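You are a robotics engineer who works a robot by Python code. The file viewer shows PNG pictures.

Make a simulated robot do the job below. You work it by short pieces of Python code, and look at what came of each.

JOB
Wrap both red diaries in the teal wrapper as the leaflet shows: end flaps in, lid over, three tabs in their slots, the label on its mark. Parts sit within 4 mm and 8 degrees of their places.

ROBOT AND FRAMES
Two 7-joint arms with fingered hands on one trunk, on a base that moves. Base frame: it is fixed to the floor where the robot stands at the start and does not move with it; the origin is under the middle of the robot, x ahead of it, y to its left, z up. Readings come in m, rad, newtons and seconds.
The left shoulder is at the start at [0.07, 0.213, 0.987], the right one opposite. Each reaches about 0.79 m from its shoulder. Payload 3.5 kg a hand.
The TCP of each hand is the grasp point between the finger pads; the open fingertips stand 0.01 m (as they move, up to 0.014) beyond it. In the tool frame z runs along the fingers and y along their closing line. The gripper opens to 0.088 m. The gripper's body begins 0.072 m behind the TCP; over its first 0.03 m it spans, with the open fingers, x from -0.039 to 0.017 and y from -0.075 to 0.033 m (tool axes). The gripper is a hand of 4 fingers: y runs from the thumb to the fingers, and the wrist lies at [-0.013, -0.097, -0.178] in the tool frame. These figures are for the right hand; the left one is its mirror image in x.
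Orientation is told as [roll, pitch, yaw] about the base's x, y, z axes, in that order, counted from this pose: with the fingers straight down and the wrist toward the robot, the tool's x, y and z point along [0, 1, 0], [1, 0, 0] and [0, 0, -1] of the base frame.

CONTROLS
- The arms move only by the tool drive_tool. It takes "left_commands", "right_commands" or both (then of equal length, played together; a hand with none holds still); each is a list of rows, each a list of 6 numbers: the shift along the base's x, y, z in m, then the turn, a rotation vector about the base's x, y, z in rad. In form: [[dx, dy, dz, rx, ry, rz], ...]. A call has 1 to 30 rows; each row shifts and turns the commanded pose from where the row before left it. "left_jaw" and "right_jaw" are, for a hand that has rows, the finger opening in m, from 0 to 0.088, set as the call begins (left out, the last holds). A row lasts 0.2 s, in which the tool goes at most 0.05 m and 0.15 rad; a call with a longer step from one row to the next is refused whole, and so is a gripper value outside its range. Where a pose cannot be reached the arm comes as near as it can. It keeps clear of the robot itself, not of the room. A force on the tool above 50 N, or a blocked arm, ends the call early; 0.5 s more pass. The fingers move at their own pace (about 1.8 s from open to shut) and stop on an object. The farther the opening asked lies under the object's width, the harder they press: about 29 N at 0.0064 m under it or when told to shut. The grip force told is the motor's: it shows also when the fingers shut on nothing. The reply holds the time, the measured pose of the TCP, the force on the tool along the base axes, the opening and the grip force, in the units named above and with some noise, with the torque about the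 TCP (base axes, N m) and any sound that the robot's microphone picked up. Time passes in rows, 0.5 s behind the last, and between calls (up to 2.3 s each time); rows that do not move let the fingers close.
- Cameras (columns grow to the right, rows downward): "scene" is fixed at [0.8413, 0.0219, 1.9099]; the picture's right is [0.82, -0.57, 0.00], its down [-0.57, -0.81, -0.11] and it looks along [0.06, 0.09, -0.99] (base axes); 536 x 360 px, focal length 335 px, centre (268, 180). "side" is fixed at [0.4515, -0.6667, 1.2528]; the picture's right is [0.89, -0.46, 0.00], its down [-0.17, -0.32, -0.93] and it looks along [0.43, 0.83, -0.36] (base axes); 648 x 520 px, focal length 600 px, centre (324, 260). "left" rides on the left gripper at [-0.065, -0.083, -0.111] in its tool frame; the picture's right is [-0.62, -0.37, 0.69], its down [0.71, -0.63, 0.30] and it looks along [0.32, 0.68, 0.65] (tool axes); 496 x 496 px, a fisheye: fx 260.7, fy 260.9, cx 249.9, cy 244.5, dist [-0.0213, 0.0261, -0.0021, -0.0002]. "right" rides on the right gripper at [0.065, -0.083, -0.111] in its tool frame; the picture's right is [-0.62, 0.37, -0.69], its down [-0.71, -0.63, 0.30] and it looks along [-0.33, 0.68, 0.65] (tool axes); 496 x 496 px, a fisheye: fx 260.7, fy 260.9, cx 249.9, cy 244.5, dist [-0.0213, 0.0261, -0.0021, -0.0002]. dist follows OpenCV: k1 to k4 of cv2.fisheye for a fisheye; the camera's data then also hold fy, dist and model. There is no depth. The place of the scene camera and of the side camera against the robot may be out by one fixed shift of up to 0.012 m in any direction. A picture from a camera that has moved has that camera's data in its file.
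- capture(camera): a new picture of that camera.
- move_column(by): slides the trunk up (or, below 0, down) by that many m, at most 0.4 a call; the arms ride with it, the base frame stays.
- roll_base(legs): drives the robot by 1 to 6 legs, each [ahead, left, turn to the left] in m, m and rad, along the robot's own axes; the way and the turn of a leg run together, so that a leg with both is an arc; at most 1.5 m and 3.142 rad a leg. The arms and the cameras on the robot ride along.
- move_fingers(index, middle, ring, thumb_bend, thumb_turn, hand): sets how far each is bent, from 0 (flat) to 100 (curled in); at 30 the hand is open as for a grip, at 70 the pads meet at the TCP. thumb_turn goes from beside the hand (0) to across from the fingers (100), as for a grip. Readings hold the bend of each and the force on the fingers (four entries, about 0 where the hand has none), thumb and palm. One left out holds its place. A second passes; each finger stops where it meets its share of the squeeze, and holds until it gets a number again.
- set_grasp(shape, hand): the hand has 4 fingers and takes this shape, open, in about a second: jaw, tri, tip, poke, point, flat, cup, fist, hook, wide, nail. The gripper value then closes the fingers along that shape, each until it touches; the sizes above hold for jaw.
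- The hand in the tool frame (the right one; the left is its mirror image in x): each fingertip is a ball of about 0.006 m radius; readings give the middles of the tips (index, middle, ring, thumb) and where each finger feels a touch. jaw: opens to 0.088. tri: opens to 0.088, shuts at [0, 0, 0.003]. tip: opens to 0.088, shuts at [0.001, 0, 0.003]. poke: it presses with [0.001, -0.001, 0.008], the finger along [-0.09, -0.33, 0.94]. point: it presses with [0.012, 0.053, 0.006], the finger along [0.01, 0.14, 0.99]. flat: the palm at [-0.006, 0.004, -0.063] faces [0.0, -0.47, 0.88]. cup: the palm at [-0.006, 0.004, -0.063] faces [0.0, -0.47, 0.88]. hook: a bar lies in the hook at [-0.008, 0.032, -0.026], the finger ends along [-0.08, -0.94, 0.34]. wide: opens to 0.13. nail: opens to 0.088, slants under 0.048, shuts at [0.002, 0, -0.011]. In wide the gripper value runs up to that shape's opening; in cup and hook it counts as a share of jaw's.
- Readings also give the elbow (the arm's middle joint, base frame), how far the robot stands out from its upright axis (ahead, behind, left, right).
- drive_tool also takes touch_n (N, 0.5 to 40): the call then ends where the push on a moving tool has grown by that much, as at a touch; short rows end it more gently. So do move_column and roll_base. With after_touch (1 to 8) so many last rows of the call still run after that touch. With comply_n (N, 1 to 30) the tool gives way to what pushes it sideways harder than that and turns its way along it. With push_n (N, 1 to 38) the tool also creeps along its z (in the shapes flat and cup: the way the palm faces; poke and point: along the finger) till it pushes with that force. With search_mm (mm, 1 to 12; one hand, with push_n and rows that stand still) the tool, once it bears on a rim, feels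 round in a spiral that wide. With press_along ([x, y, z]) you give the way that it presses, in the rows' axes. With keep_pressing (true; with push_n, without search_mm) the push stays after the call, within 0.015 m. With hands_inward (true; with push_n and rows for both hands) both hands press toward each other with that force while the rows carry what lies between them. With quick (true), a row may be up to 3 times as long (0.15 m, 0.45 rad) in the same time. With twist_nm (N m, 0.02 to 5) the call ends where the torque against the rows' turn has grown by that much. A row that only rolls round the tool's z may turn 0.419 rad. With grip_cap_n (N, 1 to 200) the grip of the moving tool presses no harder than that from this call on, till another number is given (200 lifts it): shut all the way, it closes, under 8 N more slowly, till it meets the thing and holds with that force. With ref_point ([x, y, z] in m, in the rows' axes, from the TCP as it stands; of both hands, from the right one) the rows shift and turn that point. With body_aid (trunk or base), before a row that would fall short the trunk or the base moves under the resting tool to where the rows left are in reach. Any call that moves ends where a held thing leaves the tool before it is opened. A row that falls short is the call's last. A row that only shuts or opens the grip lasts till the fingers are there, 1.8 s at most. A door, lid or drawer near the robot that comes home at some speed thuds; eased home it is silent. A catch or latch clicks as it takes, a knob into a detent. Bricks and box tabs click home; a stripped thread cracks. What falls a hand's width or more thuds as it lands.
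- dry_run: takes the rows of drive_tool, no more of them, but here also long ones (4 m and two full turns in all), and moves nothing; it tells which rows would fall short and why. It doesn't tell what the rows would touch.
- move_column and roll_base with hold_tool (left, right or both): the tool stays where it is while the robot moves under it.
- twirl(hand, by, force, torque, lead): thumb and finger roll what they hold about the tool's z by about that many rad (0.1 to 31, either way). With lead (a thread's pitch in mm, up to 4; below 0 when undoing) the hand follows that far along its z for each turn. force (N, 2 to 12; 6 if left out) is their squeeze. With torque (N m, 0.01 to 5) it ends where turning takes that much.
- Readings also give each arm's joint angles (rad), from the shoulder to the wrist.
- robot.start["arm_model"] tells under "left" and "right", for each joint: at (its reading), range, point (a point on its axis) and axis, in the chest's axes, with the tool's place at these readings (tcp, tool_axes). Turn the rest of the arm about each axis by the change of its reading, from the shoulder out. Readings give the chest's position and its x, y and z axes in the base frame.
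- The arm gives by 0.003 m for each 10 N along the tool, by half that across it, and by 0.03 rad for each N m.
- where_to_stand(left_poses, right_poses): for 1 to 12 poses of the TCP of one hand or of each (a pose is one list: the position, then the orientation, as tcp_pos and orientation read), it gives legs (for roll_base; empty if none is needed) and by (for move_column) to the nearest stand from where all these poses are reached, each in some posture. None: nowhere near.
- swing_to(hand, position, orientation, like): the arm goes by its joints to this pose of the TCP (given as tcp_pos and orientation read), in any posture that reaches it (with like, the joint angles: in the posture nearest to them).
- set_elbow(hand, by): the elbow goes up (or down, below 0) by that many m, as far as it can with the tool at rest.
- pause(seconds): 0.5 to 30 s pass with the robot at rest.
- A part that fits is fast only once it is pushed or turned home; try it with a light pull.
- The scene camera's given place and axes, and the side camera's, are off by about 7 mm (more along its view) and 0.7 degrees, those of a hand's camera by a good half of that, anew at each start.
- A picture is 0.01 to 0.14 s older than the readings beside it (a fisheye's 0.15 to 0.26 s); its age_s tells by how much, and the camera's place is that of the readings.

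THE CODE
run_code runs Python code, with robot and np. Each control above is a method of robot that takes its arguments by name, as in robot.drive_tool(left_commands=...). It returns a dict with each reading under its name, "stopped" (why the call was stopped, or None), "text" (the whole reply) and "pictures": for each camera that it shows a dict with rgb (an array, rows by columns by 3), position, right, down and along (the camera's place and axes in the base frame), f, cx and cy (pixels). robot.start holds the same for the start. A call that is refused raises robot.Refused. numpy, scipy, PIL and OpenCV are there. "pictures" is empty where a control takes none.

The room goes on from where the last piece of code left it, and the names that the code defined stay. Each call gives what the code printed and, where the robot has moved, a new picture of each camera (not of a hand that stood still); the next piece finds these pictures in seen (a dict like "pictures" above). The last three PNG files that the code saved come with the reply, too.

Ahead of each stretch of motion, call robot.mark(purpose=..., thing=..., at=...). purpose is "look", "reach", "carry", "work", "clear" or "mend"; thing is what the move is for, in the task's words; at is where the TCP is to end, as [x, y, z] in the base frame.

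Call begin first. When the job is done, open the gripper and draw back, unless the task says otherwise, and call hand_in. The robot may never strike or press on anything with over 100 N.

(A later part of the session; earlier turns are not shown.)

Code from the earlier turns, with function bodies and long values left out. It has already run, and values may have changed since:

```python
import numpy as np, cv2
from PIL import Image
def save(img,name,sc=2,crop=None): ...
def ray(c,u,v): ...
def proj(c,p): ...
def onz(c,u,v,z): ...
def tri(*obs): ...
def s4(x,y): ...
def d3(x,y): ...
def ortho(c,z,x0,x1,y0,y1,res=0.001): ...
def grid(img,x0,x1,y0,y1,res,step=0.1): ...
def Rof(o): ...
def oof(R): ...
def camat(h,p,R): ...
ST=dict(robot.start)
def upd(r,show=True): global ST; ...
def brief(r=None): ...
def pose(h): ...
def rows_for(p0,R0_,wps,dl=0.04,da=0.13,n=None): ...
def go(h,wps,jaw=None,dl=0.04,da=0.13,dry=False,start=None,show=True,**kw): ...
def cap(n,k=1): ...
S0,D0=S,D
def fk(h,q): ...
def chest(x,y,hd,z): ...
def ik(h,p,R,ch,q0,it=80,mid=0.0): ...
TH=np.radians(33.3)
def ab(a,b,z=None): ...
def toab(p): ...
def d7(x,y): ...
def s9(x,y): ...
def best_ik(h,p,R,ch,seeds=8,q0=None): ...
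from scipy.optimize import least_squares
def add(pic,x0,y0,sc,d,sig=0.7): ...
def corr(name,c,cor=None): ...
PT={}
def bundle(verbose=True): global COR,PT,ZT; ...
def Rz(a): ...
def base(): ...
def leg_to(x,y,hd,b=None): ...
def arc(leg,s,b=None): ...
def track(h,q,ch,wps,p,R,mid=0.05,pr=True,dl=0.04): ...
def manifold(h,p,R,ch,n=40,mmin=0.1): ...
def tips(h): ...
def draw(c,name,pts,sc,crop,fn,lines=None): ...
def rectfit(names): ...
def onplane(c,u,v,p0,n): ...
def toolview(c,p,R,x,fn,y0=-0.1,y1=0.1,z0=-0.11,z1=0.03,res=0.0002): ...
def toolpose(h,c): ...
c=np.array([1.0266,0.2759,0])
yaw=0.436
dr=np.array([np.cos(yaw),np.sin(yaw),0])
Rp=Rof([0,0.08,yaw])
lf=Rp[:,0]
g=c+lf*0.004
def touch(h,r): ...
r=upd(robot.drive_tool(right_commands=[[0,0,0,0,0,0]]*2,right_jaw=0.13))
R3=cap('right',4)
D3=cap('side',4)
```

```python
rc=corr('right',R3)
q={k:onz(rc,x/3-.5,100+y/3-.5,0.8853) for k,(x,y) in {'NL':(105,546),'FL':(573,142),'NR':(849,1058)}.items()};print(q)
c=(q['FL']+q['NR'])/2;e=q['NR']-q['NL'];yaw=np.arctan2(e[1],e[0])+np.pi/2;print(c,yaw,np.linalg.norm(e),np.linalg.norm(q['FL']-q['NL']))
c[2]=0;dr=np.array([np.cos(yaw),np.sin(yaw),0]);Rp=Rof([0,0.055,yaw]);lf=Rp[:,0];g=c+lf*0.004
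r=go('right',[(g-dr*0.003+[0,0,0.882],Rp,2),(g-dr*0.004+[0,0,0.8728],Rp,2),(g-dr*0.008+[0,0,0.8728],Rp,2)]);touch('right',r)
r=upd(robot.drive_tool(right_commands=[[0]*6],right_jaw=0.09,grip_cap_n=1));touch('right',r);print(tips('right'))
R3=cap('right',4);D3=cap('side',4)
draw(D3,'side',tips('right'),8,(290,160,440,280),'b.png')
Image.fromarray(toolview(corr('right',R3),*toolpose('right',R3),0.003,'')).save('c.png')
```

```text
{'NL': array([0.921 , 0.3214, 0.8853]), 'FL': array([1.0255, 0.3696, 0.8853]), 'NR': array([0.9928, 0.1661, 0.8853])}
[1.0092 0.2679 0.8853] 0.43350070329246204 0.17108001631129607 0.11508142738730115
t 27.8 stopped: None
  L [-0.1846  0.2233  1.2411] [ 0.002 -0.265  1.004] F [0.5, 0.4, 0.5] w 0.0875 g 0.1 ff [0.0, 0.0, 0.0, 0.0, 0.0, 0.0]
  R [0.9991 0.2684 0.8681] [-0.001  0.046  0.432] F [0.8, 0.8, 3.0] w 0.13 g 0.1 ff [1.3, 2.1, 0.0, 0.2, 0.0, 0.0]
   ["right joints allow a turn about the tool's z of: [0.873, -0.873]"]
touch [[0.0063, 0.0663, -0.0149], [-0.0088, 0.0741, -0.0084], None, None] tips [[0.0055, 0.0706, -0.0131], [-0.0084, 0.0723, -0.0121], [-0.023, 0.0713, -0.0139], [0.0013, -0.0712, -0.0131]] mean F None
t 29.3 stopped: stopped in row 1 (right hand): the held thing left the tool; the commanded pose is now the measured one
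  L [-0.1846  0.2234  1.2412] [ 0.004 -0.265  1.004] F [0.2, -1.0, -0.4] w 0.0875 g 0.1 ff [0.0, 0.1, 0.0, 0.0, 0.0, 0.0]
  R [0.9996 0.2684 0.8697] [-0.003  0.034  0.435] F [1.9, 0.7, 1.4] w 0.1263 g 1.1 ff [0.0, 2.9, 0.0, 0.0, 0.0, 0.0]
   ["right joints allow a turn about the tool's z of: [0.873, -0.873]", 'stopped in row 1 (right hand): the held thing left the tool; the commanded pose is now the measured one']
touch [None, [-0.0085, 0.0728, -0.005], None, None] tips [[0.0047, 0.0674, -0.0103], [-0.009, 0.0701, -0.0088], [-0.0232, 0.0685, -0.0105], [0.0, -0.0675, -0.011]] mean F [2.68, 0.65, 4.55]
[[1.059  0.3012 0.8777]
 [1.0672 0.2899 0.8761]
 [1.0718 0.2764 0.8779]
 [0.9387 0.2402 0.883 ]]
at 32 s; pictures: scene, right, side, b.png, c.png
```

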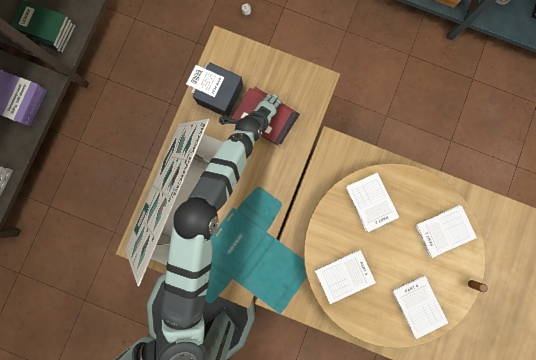

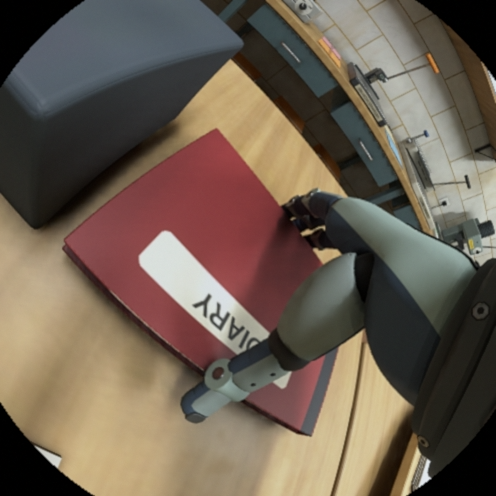

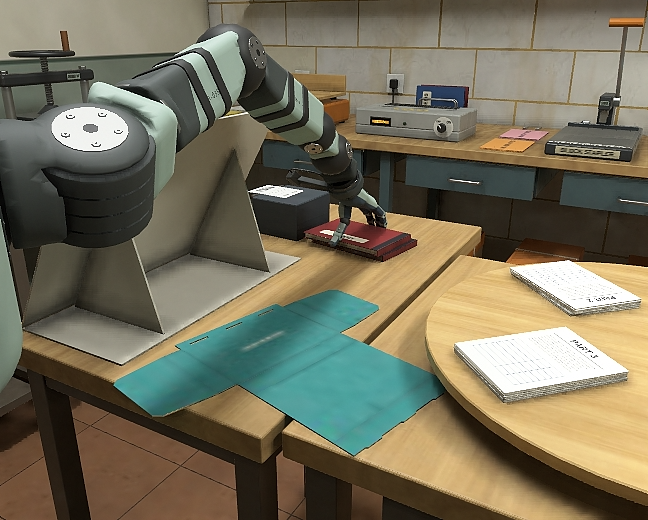

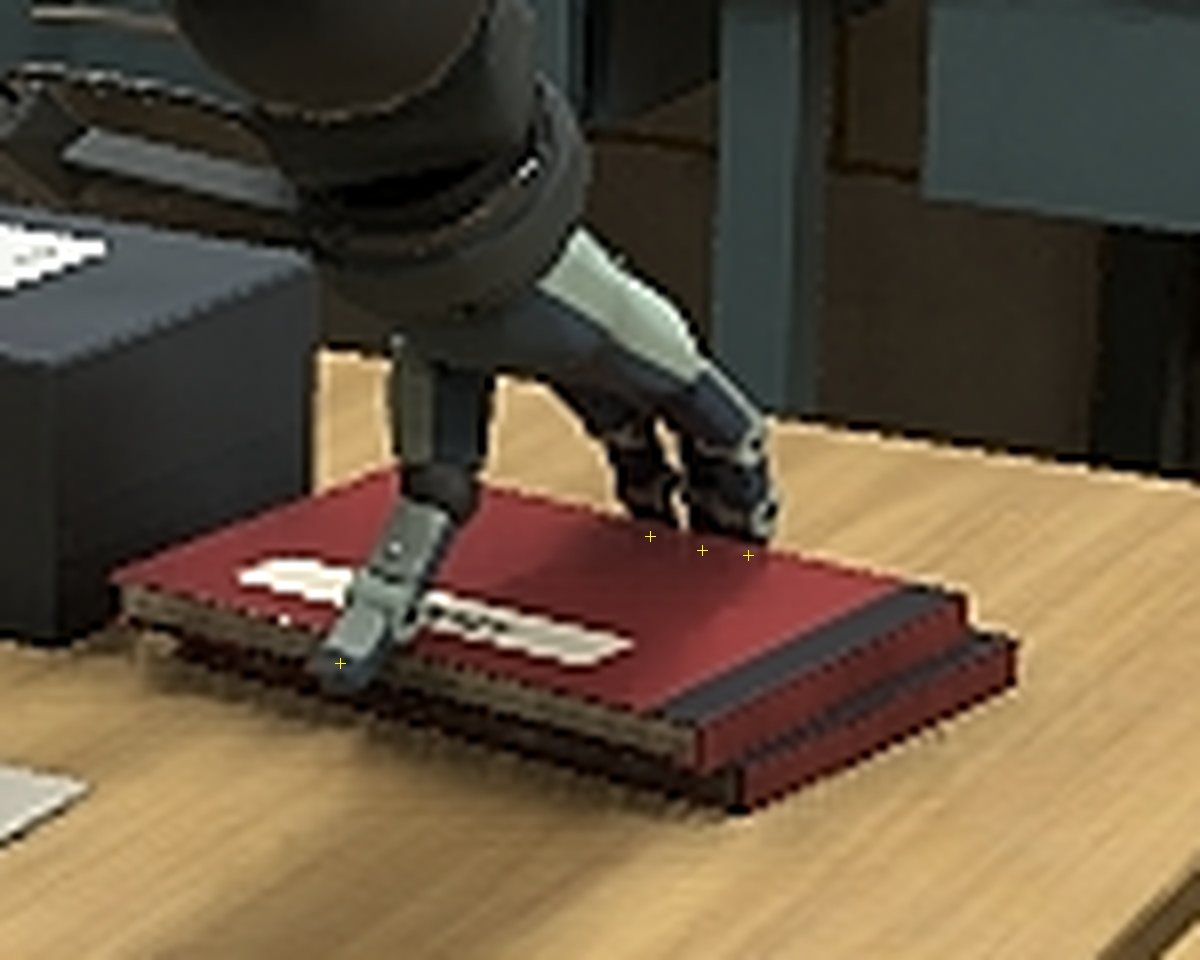

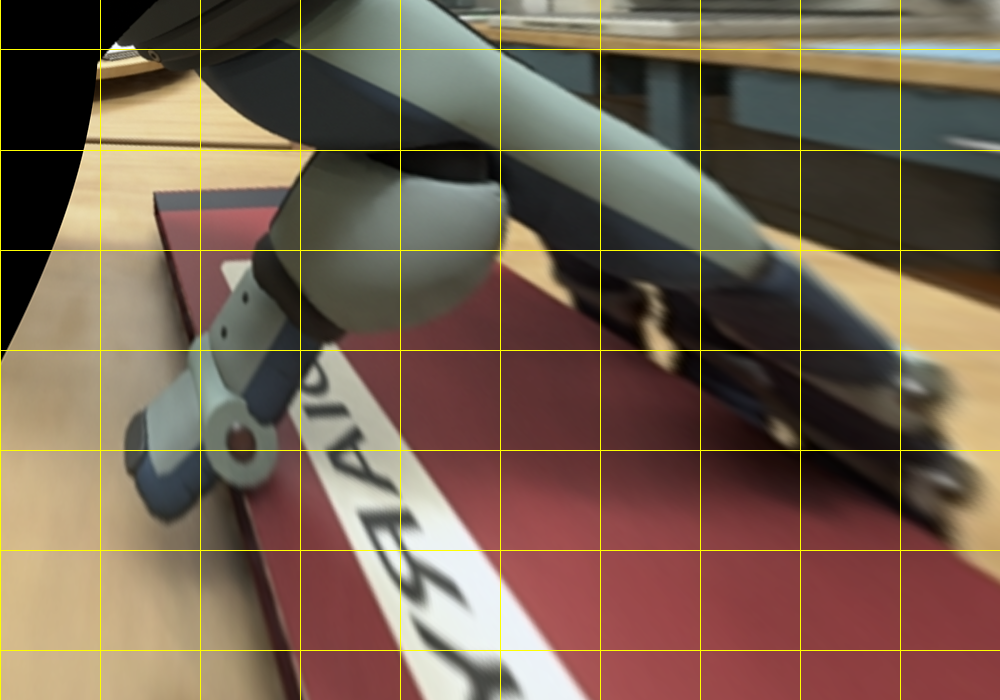

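```python
r=upd(robot.drive_tool(right_commands=[[0,0,0.0005,0,0,0]],right_jaw=0.13,grip_cap_n=9));touch('right',r)
r=upd(robot.move_fingers(hand='right',thumb_bend=50));touch('right',r);print(tips('right'),ST['right_bend'])
R3=cap('right',4);D3=cap('side',4)
draw(D3,'side',tips('right'),8,(290,160,440,280),'b.png')
Image.fromarray(toolview(corr('right',R3),*toolpose('right',R3),0.003,'')).save('c.png')
```

```text
t 34.6 stopped: None
  L [-0.1848  0.2233  1.2411] [ 0.002 -0.265  1.004] F [0.4, -0.6, -0.2] w 0.0875 g 0.1 ff [0.1, 0.0, 0.0, 0.0, 0.0, 0.1]
  R [1.     0.2685 0.8686] [-0.005  0.039  0.434] F [0.1, 1.0, 1.6] w 0.13 g 0.1 ff [0.0, 0.5, 0.0, 0.0, 0.0, 0.0]
   ["right joints allow a turn about the tool's z of: [0.873, -0.873]"]
touch [None, [-0.0096, 0.0719, -0.0062], None, None] tips [[0.0052, 0.0702, -0.0115], [-0.01, 0.0718, -0.0107], [-0.023, 0.0704, -0.0143], [-0.0001, -0.0708, -0.0129]] mean F None
t 35.9 stopped: None
  L [-0.1851  0.2236  1.24  ] [ 0.003 -0.266  1.005] F [1.0, -0.2, -0.5] w 0.0875 g 0.1 ff [0.0, 0.0, 0.1, 0.0, 0.1, 0.0]
  R [0.9984 0.269  0.8699] [-0.003  0.044  0.432] F [-2.4, -0.1, 3.0] w 0.1156 g 8.5 ff [3.3, 1.9, 1.7, 0.0, 9.7, 0.0]
touch [[0.0048, 0.068, -0.0168], [-0.0097, 0.068, -0.0129], [-0.0234, 0.0681, -0.0168], [-0.0064, -0.0474, -0.0125]] tips [[0.0055, 0.0728, -0.0156], [-0.009, 0.073, -0.0119], [-0.0233, 0.073, -0.0161], [-0.0089, -0.056, -0.002]] mean F [-1.28, -0.01, 1.85]
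[[1.0627 0.3048 0.8823]
 [1.0689 0.2916 0.8786]
 [1.075  0.2787 0.8828]
 [0.9514 0.2375 0.8744]] [10.0, 14.0, 10.0, 19.0, 100.0]
at 36 s; pictures: scene, right, side, b.png, c.png
```

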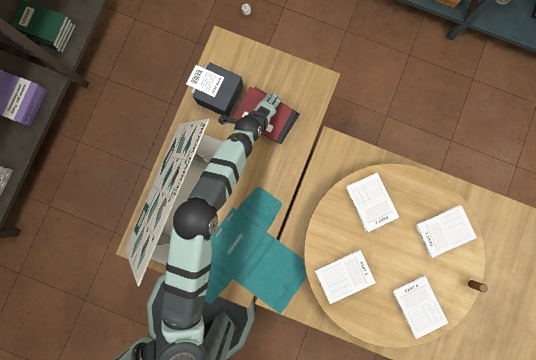

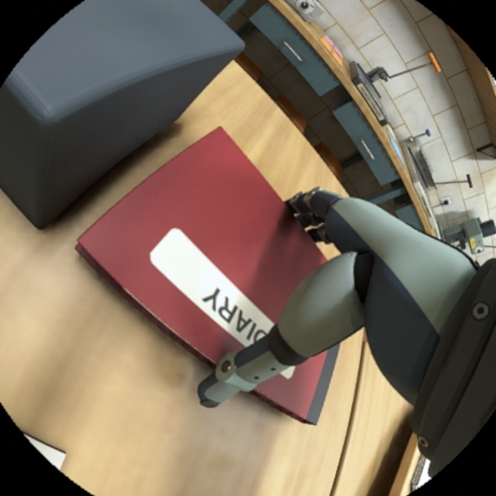

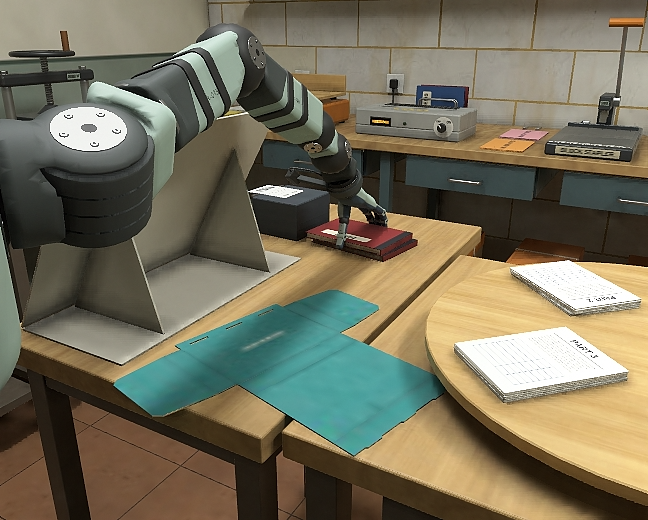

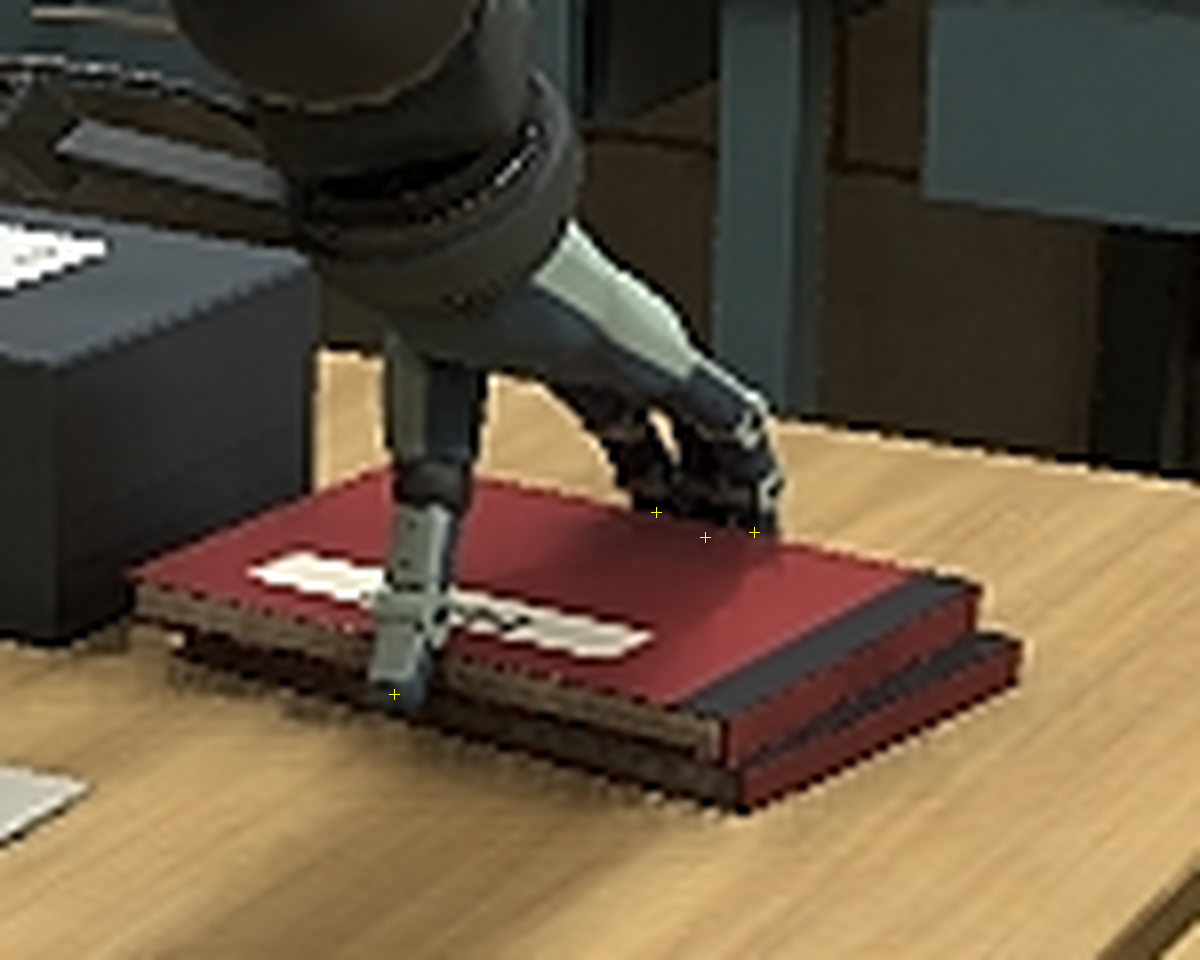

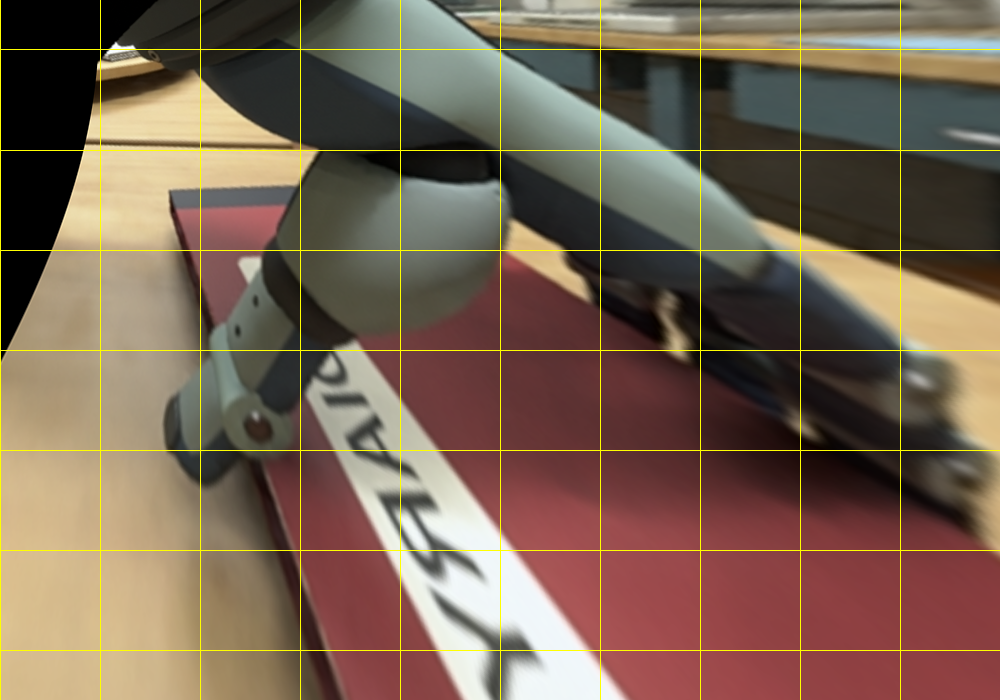

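```python
robot.mark(purpose='carry',thing='upper red diary onto the wrapper base',at=[0.70,0.0,0.865])
r=upd(robot.drive_tool(right_commands=[[0,0,0.003,0,0,0],[0,0,0.004,0,0,0],[0,0,0.005,0,0,0],[0]*6,[0]*6,[0]*6]));touch('right',r)
R3=cap('right',4);D3=cap('side',4)
draw(D3,'side',tips('right'),8,(290,160,440,280),'b.png')
draw(R3,'right',tips('right'),3,(0,100,400,496),'a.png')
```

```text
t 37.3 stopped: None
  L [-0.185   0.2229  1.2413] [ 0.004 -0.266  1.003] F [0.5, 0.5, 1.1] w 0.0875 g 0.1 ff [0.1, 0.1, 0.0, 0.1, 0.1, 0.0]
  R [0.9999 0.2684 0.8823] [-0.001  0.044  0.433] F [-0.6, -0.8, 1.5] w 0.1098 g 6.3 ff [2.8, 1.6, 1.6, 0.0, 6.9, 0.1]
   ["right joints allow a turn about the tool's z of: [0.873, -0.873]"]
touch [[0.0059, 0.0673, -0.0166], [-0.0092, 0.0678, -0.0123], [-0.0234, 0.0674, -0.0159], [-0.0102, -0.0469, -0.0001]] tips [[0.0057, 0.072, -0.0137], [-0.0087, 0.0718, -0.0123], [-0.0235, 0.0716, -0.0158], [-0.01, -0.0508, -0.0016]] mean F [-0.66, 0.11, 0.82]
at 37 s; pictures: scene, right, side, b.png, a.png
```

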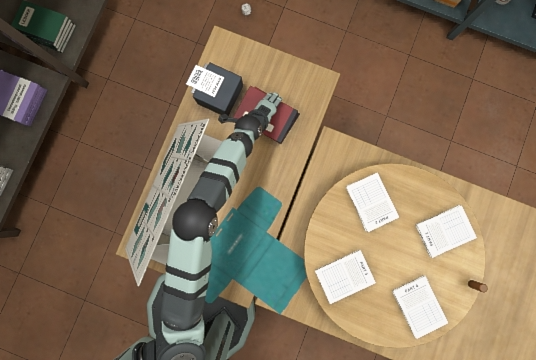

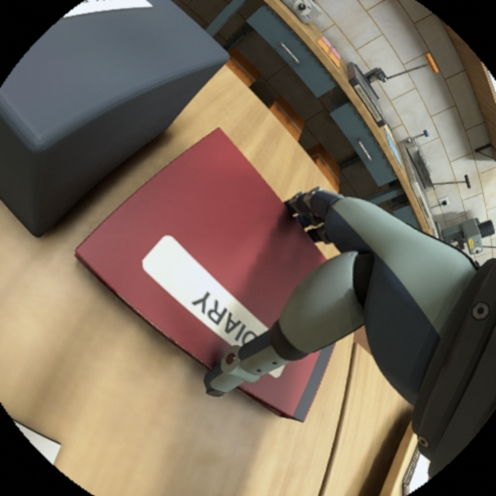

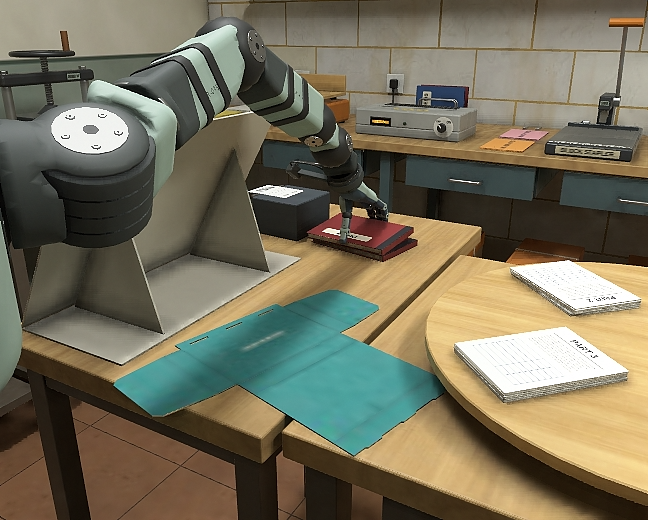

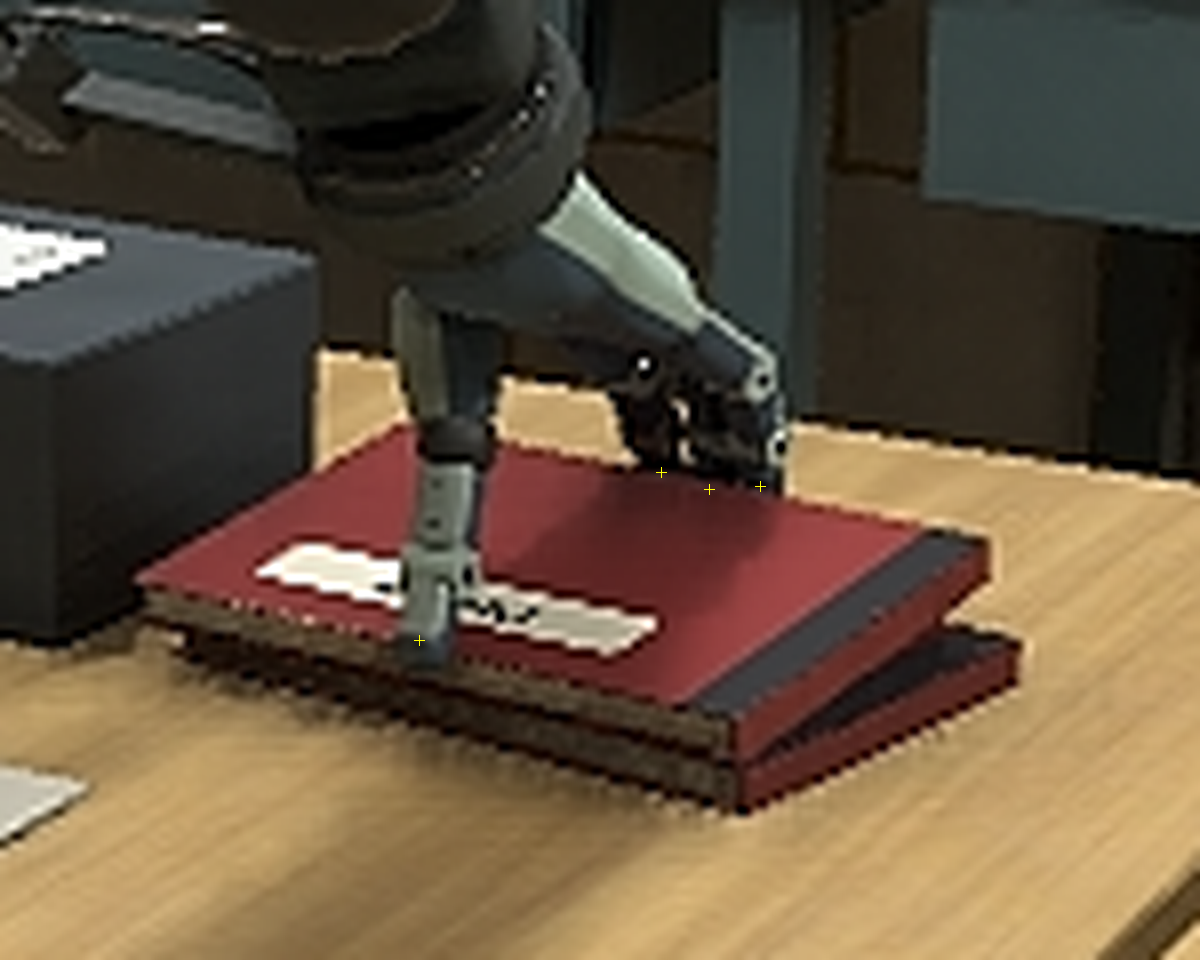

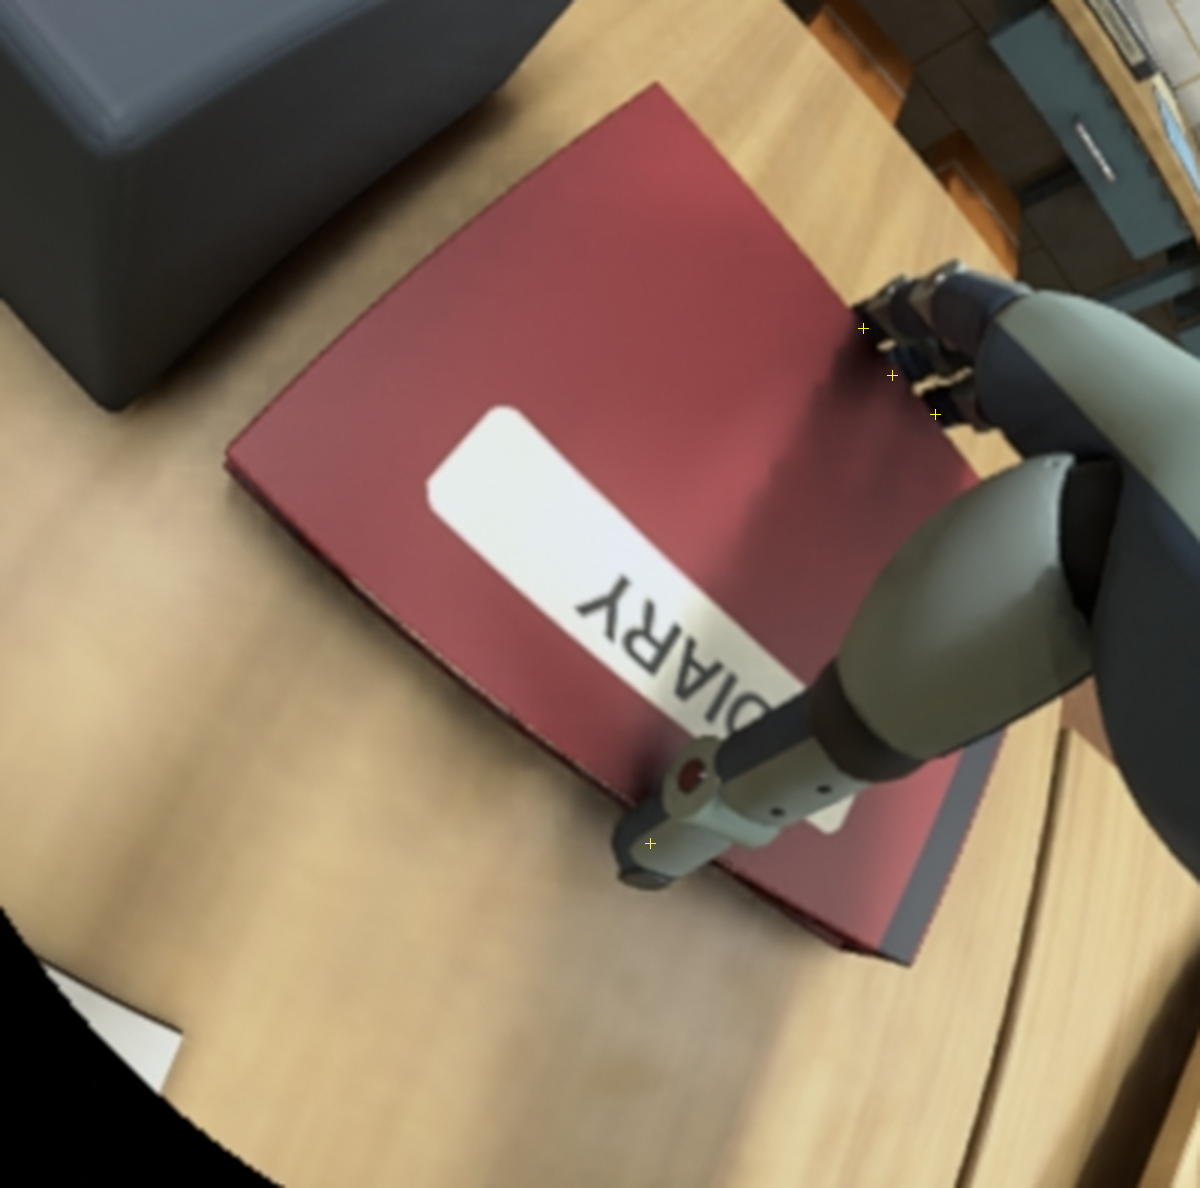

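```python
print(ST['right_tcp_pos'])
def quadpts(a,b,c,d,n=22):
    s=np.linspace(0,1,n)[:,None,None];t=np.linspace(0,1,n)[None,:,None]
    return ((a*(1-s)+b*s)*(1-t)+(d*(1-s)+c*s)*t).reshape(-1,3)
TF,TN,BF=PT['leafTF'],PT['leafTN'],PT['leafBF'];BN=BF+TN-TF
LEAFPTS=[quadpts(TN,TF,BF,BN,30)]
for k in ['ribA','ribB']:
    r_=PT[k];a_=toab(r_)[0];top=ab(a_,0.29,1.07);bot=ab(a_,0.40,0.863);LEAFPTS.append(quadpts(r_,top,top,bot,14))
LEAFPTS=np.concatenate(LEAFPTS)
def segd(a,b,Pp):
    d=b-a;t=np.clip((Pp-a)@d/max(d@d,1e-9),0,1);return np.linalg.norm(Pp-a-t[:,None]*d,axis=1).min()
def clear(h,pts,p,R):
    sx=1 if h=='right' else -1
    cam=p+R@np.array([0.068*sx,-0.088,-0.116]);kn=p+R@np.array([-0.01*sx,0.02,-0.07])
    return min(segd(pts[1],pts[3],LEAFPTS)-0.06,segd(pts[3],pts[5],LEAFPTS)-0.05,segd(pts[5],kn,LEAFPTS)-0.04,segd(cam,cam,LEAFPTS)-0.025)
for n in ['t_c','t_NL','t2_NL','t2_FL','t_FR','standA','standB','leafTN','leafTF','ribA','ribB','box_NR','box_FR','w_slotL','w_slotR','w_innerL','w_innerR','w_lidR','l_NL','l_NR','l_FR']: print(n,PT[n],toab(PT[n]))
# turntable rim
sc=corr('scene',S0);dc=corr('side',D0)
rim=np.array([onz(sc,x/2.2-.5,y/2.2-.5,0.905)[:2] for x,y in [(669,560),(700,455),(780,380),(870,360),(980,395),(1067,570),(1000,712),(870,763),(740,712),(685,640)]])
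s=least_squares(lambda x:np.linalg.norm(rim-x[:2],axis=1)-x[2],[1.08,-0.29,0.27]);TT=s.x;print('turntable',TT,toab(TT))
def tipose(tip,R,loc): return np.array(tip)-R@np.array(loc),R
def study(label,cfg):
    for (aa,bb,hd,z) in cfg['stands']:
        ch=chest(*ab(aa,bb),TH+hd,z);s=f'{label} {aa} {bb} {hd} {z}:'
        for h in ['left','right']:
            p,R=cfg[h];m=manifold(h,p,R,ch,10,0.1)
            if not m: s+=f' {h} none';continue
            cl=[clear(h,x[2],p,R) for x in m];s+=f' {h} n{len(m)} clr {min(cl):.3f}..{max(cl):.3f} elbowbend {m[0][1][3]:.2f}'
        print(s)
def two(ca,cb,yaw,half,far):
    d=np.array([np.cos(TH+yaw),np.sin(TH+yaw),0]);c=ab(ca,cb,0.868);near='left' if far=='right' else 'right'
    return {far:tipose(c+d*(half+0.006),Rof([0,0.1,TH+yaw]),[0,0.0705,-0.012]),near:tipose(c-d*(half+0.006),Rof([0,0.15,TH+yaw]),[0,0.089,-0.03])}
cfg=two(0.45,0.06,-0.1,0.0855,'right');cfg['stands']=[(-0.29,0.05,0.3,1.15),(-0.29,0.0,0.4,1.15),(-0.29,0.1,0.3,1.22)];study('A',cfg)
cfg=two(0.45,0.06,-0.1,0.0855,'left');cfg['stands']=[(-0.29,0.0,-0.25,1.15),(-0.29,-0.05,-0.2,1.12),(-0.29,0.05,-0.3,1.15)];study('B',cfg)
```

```text
[0.9999, 0.2684, 0.8823]
t_c [ 0.6274 -0.19    0.8585] [-0.0148 -0.0106]
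t_NL [0.3857 0.1847 0.8591] [-0.0112  0.4353]
t2_NL [ 0.6511 -0.1899  0.8589] [ 0.005  -0.0235]
t2_FL [1.1481 0.1333 0.8585] [ 0.5978 -0.0262]
t_FR [1.2946 0.2434 0.8597] [ 0.7808 -0.0147]
standA [0.5257 0.0164 0.8635] [0.0135 0.2177]
standB [0.8774 0.2445 0.8629] [0.4326 0.2153]
leafTN [0.503  0.0491 1.1247] [0.0124 0.2576]
leafTF [0.855  0.2787 1.1256] [0.4327 0.2562]
ribA [0.5904 0.0711 0.8632] [0.0975 0.228 ]
ribB [0.8001 0.2051 0.8644] [0.3465 0.2248]
box_NR [0.9119 0.3365 0.9319] [0.512  0.2733]
box_FR [1.013  0.3927 0.9331] [0.6274 0.2648]
w_slotL [0.7633 0.0898 0.8617] [0.2524 0.1487]
w_slotR [0.5963 0.035  0.8616] [0.0827 0.1946]
w_innerL [ 0.8054 -0.033   0.8617] [0.2201 0.0229]
w_innerR [ 0.6367 -0.0891  0.8616] [0.0483 0.0686]
w_lidR [ 0.6954 -0.2593  0.8618] [ 0.0039 -0.1059]
l_NL [0.9363 0.322  0.8721] [0.5245 0.2478]
l_NR [1.0009 0.1665 0.8722] [0.4931 0.0823]
l_FR [1.1067 0.2096 0.8718] [0.6052 0.0603]
turntable [ 1.0784 -0.3004  0.2672] [ 0.3015 -0.3505]
A -0.29 0.05 0.3 1.15: left none right n6 clr 0.111..0.111 elbowbend 0.20
A -0.29 0.0 0.4 1.15: left n1 clr -0.019..-0.019 elbowbend 0.76 right n6 clr 0.111..0.111 elbowbend 0.22
A -0.29 0.1 0.3 1.22: left none right none
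B -0.29 0.0 -0.25 1.15: left n5 clr 0.046..0.051 elbowbend 0.23 right none
B -0.29 -0.05 -0.2 1.12: left n5 clr 0.072..0.084 elbowbend 0.24 right none
B -0.29 0.05 -0.3 1.15: left n2 clr 0.019..0.019 elbowbend 0.23 right none
at 37 s; pictures: none, as the robot has not moved
```

```python
robot.mark(purpose='mend',thing='square the two diaries and get the fingers behind both',at=[1.0,0.285,0.862])
dr=np.array([np.cos(0.42),np.sin(0.42),0]);lf=np.array([-dr[1],dr[0],0])
st_=np.r_[dr*0.0065+[0,0,-0.010],0,0,-0.04]/3
r=upd(robot.drive_tool(right_commands=[st_.tolist()]*3));touch('right',r)
r=upd(robot.move_fingers(hand='right',thumb_bend=0));touch('right',r);print(tips('right'))
R3=cap('right',4);D3=cap('side',4)
draw(D3,'side',tips('right'),8,(290,160,440,280),'b.png')
draw(R3,'right',tips('right'),3,(0,100,400,496),'a.png')
```

```text
t 38.4 stopped: None
  L [-0.1872  0.2221  1.2393] [ 0.002 -0.269  1.005] F [-0.1, 0.3, 0.2] w 0.0875 g 0.1 ff [0.0, 0.0, 0.0, 0.0, 0.1, 0.1]
  R [1.0046 0.2704 0.8751] [-0.001  0.053  0.396] F [-4.6, -1.9, 10.1] w 0.1121 g 5.4 ff [0.1, 0.6, 0.0, 0.0, 9.4, 0.0]
   ["right joints allow a turn about the tool's z of: [0.698, -0.873]"]
touch [None, [-0.0088, 0.0666, -0.0112], None, [-0.0106, -0.0478, -0.0048]] tips [[0.0052, 0.0708, -0.0129], [-0.0087, 0.0718, -0.0123], [-0.024, 0.0713, -0.0149], [-0.0118, -0.0539, -0.0024]] mean F None
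t 39.7 stopped: None
  L [-0.1843  0.2235  1.2408] [ 0.002 -0.267  1.005] F [0.1, -0.3, 0.1] w 0.0875 g 0.0 ff [0.0, 0.1, 0.0, 0.0, 0.1, 0.1]
  R [1.0052 0.2712 0.8722] [0.003 0.045 0.396] F [-1.3, -1.3, 3.0] w 0.1169 g 2.0 ff [0.0, 0.0, 0.1, 0.0, 3.8, 0.0]
touch [None, None, None, [-0.0105, -0.0495, -0.0093]] tips [[0.0052, 0.0708, -0.0129], [-0.0087, 0.0718, -0.0123], [-0.024, 0.0713, -0.0149], [-0.0108, -0.0596, -0.005]] mean F [-1.99, -0.95, 3.72]
[[1.069  0.3035 0.8819]
 [1.0753 0.291  0.8812]
 [1.0808 0.2767 0.8838]
 [0.9546 0.2383 0.8798]]
at 40 s; pictures: scene, right, side, b.png, a.png
```

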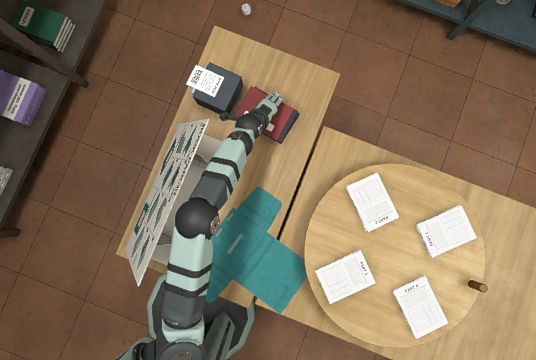

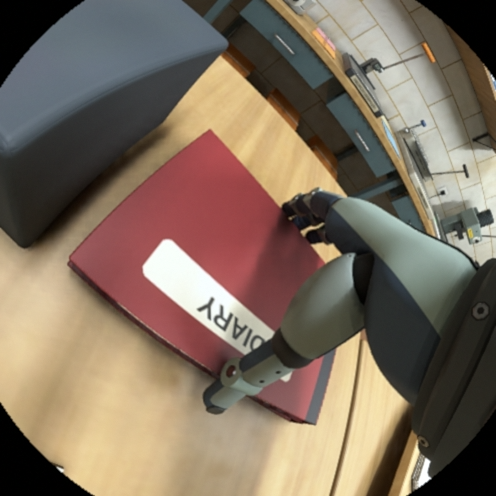

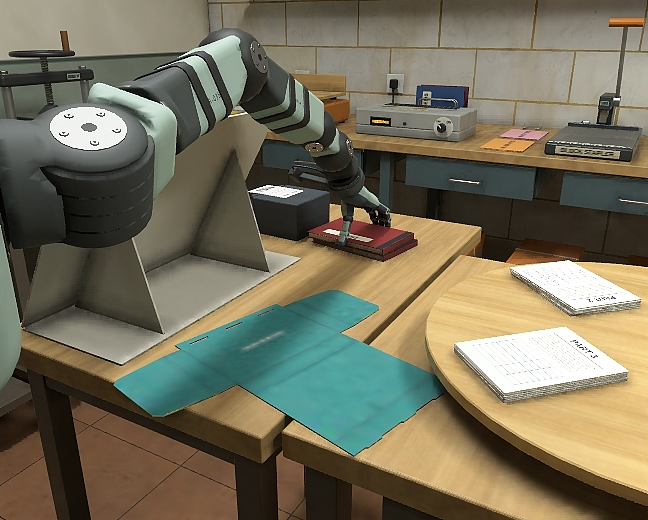

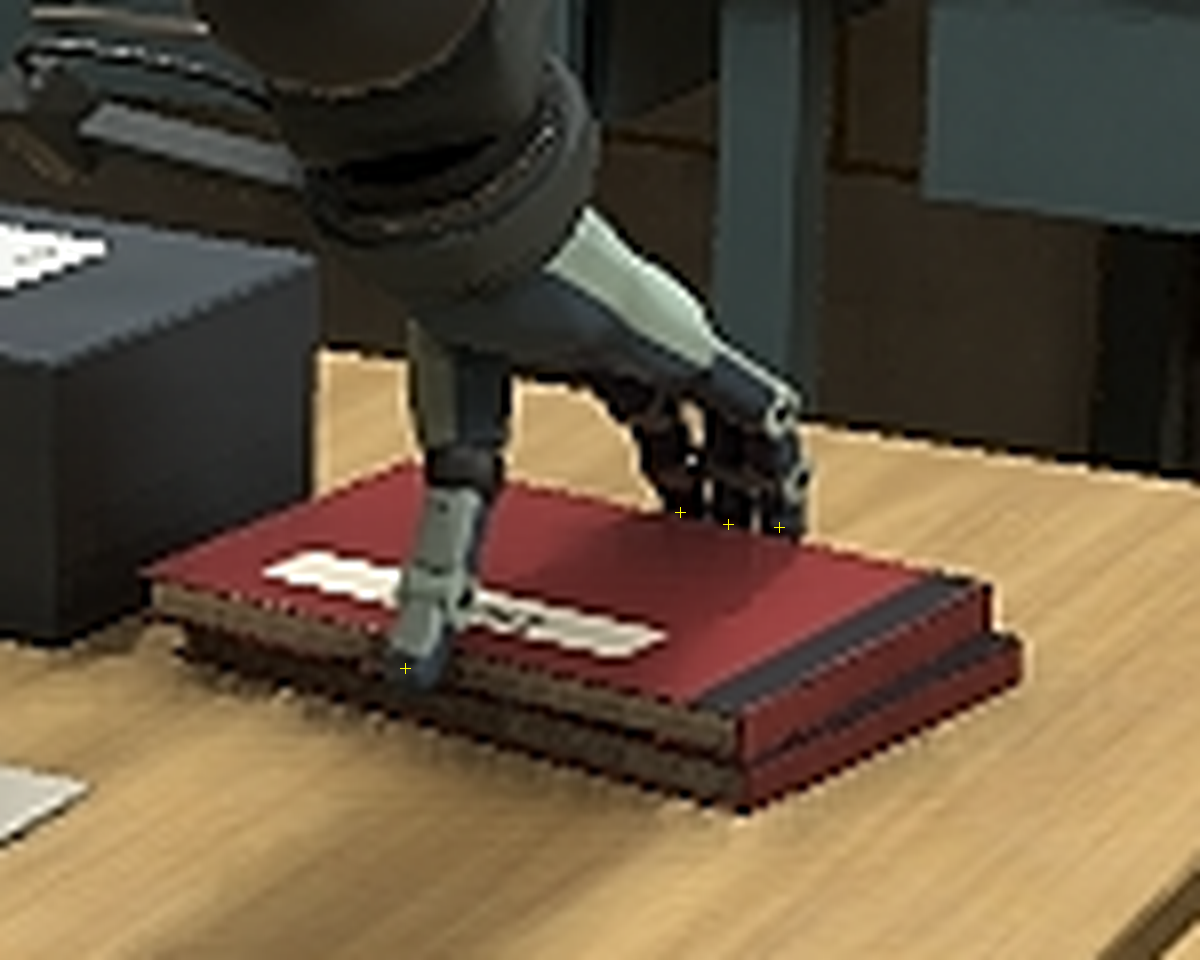

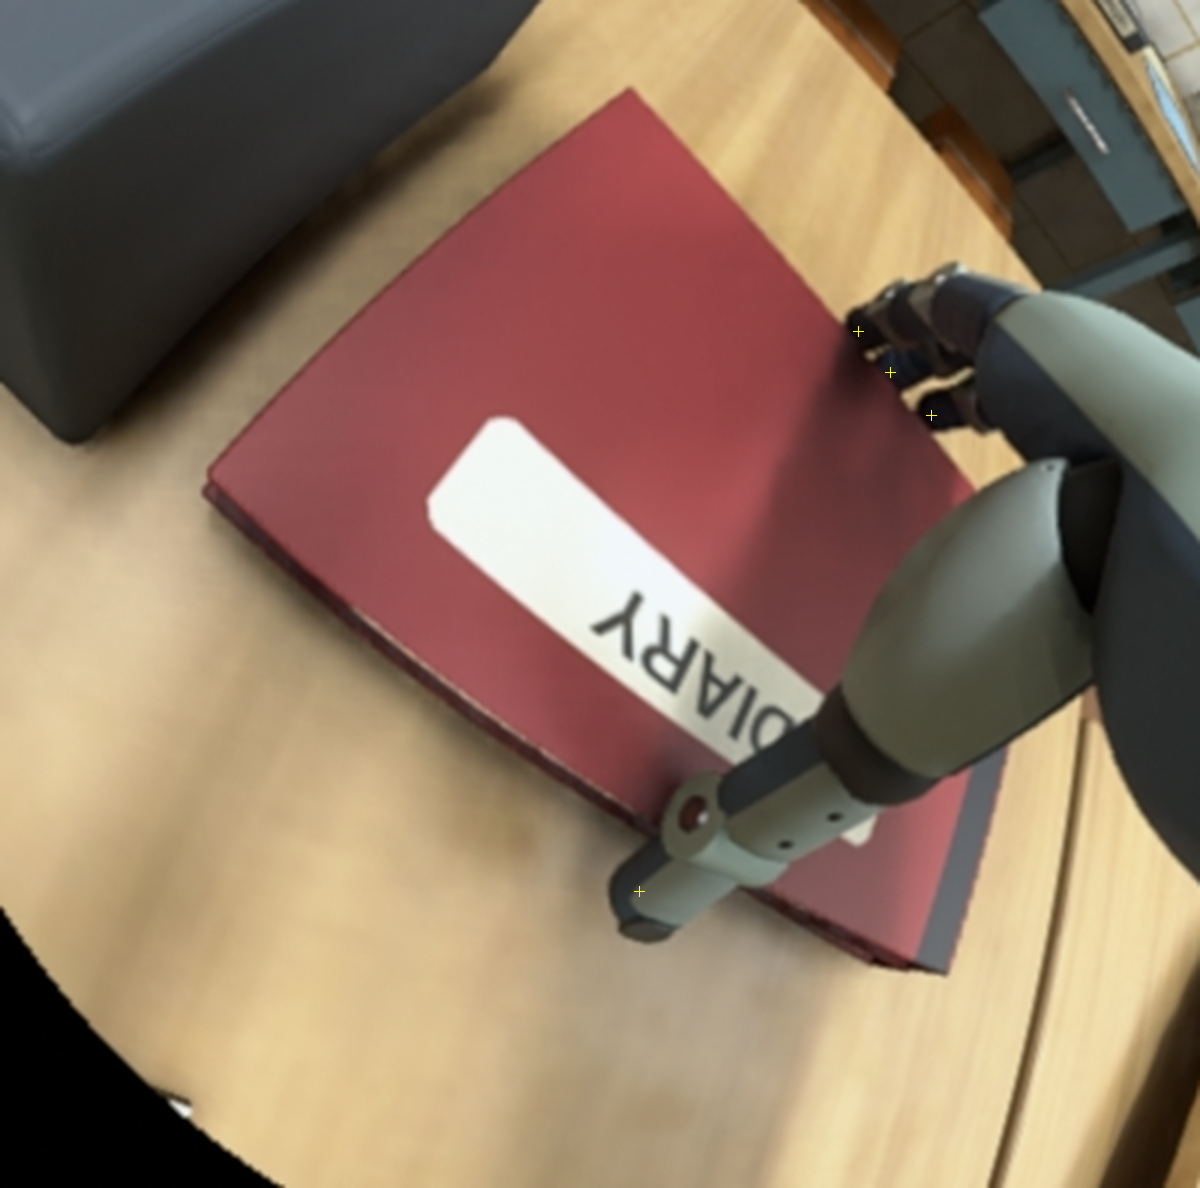

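```python
yaw=0.392;dr=np.array([np.cos(yaw),np.sin(yaw),0]);lf=np.array([-dr[1],dr[0],0]);cl=np.array([1.0205,0.2655,0])
Rp=Rof([0,0.10,yaw]);MID=np.array([-0.009,0.0712,-0.0112])
tp=cl+dr*(0.0575+0.006+0.003)+lf*0.018
g1=tp+[0,0,0.884]-Rp@MID;g2=tp+[0,0,0.8675]-Rp@MID;print(g1,g2)
r=go('right',[(pose('right')[0]+[0,0,0.002],None,1),(g1,Rp,2),(g2,Rp,2),(g2-dr*0.003,Rp,1)],jaw=0.13,grip_cap_n=7);touch('right',r)
r=upd(robot.move_fingers(hand='right',thumb_bend=40));touch('right',r);print(tips('right'))
R3=cap('right',4);D3=cap('side',4)
draw(D3,'side',tips('right'),8,(290,160,440,280),'b.png')
draw(R3,'right',tips('right'),3,(0,100,400,496),'a.png')
```

```text
[1.0051 0.2884 0.88  ] [1.0051 0.2884 0.8635]
t 41.4 stopped: None
  L [-0.1841  0.2246  1.2425] [ 0.002 -0.267  1.005] F [-0.8, -0.1, -0.6] w 0.0875 g 0.1 ff [0.0, 0.0, 0.1, 0.0, 0.0, 0.0]
  R [1.0033 0.2869 0.8638] [0.    0.093 0.395] F [1.2, 1.2, 3.3] w 0.1299 g 0.1 ff [0.2, 0.0, 0.1, 0.0, 2.3, 0.0]
   ["right joints allow a turn about the tool's z of: [0.524, -0.698]"]
touch [[0.0046, 0.0648, -0.0142], None, None, [-0.0002, -0.058, -0.0146]] tips [[0.0049, 0.0709, -0.0116], [-0.0103, 0.0709, -0.0109], [-0.0234, 0.0707, -0.0142], [0.0001, -0.071, -0.0128]] mean F None
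t 42.3 stopped: None
  L [-0.1855  0.2228  1.2408] [ 0.002 -0.267  1.005] F [0.0, -0.2, -0.1] w 0.0875 g 0.0 ff [0.1, 0.1, 0.1, 0.0, 0.0, 0.0]
  R [1.0035 0.2882 0.8648] [-0.002  0.098  0.393] F [-2.2, 1.2, 3.5] w 0.1254 g 2.3 ff [0.6, 0.2, 0.0, 0.1, 3.6, 0.0]
touch [[0.0054, 0.0657, -0.0143], None, None, [-0.0021, -0.0565, -0.0144]] tips [[0.0049, 0.0709, -0.0116], [-0.0103, 0.0709, -0.0109], [-0.0234, 0.0707, -0.0142], [-0.002, -0.0695, -0.011]] mean F [-0.75, 0.62, 2.98]
[[1.0678 0.3202 0.8694]
 [1.0736 0.3061 0.8687]
 [1.0787 0.2941 0.8721]
 [0.9414 0.2603 0.8826]]
at 42 s; pictures: scene, right, side, b.png, a.png
```

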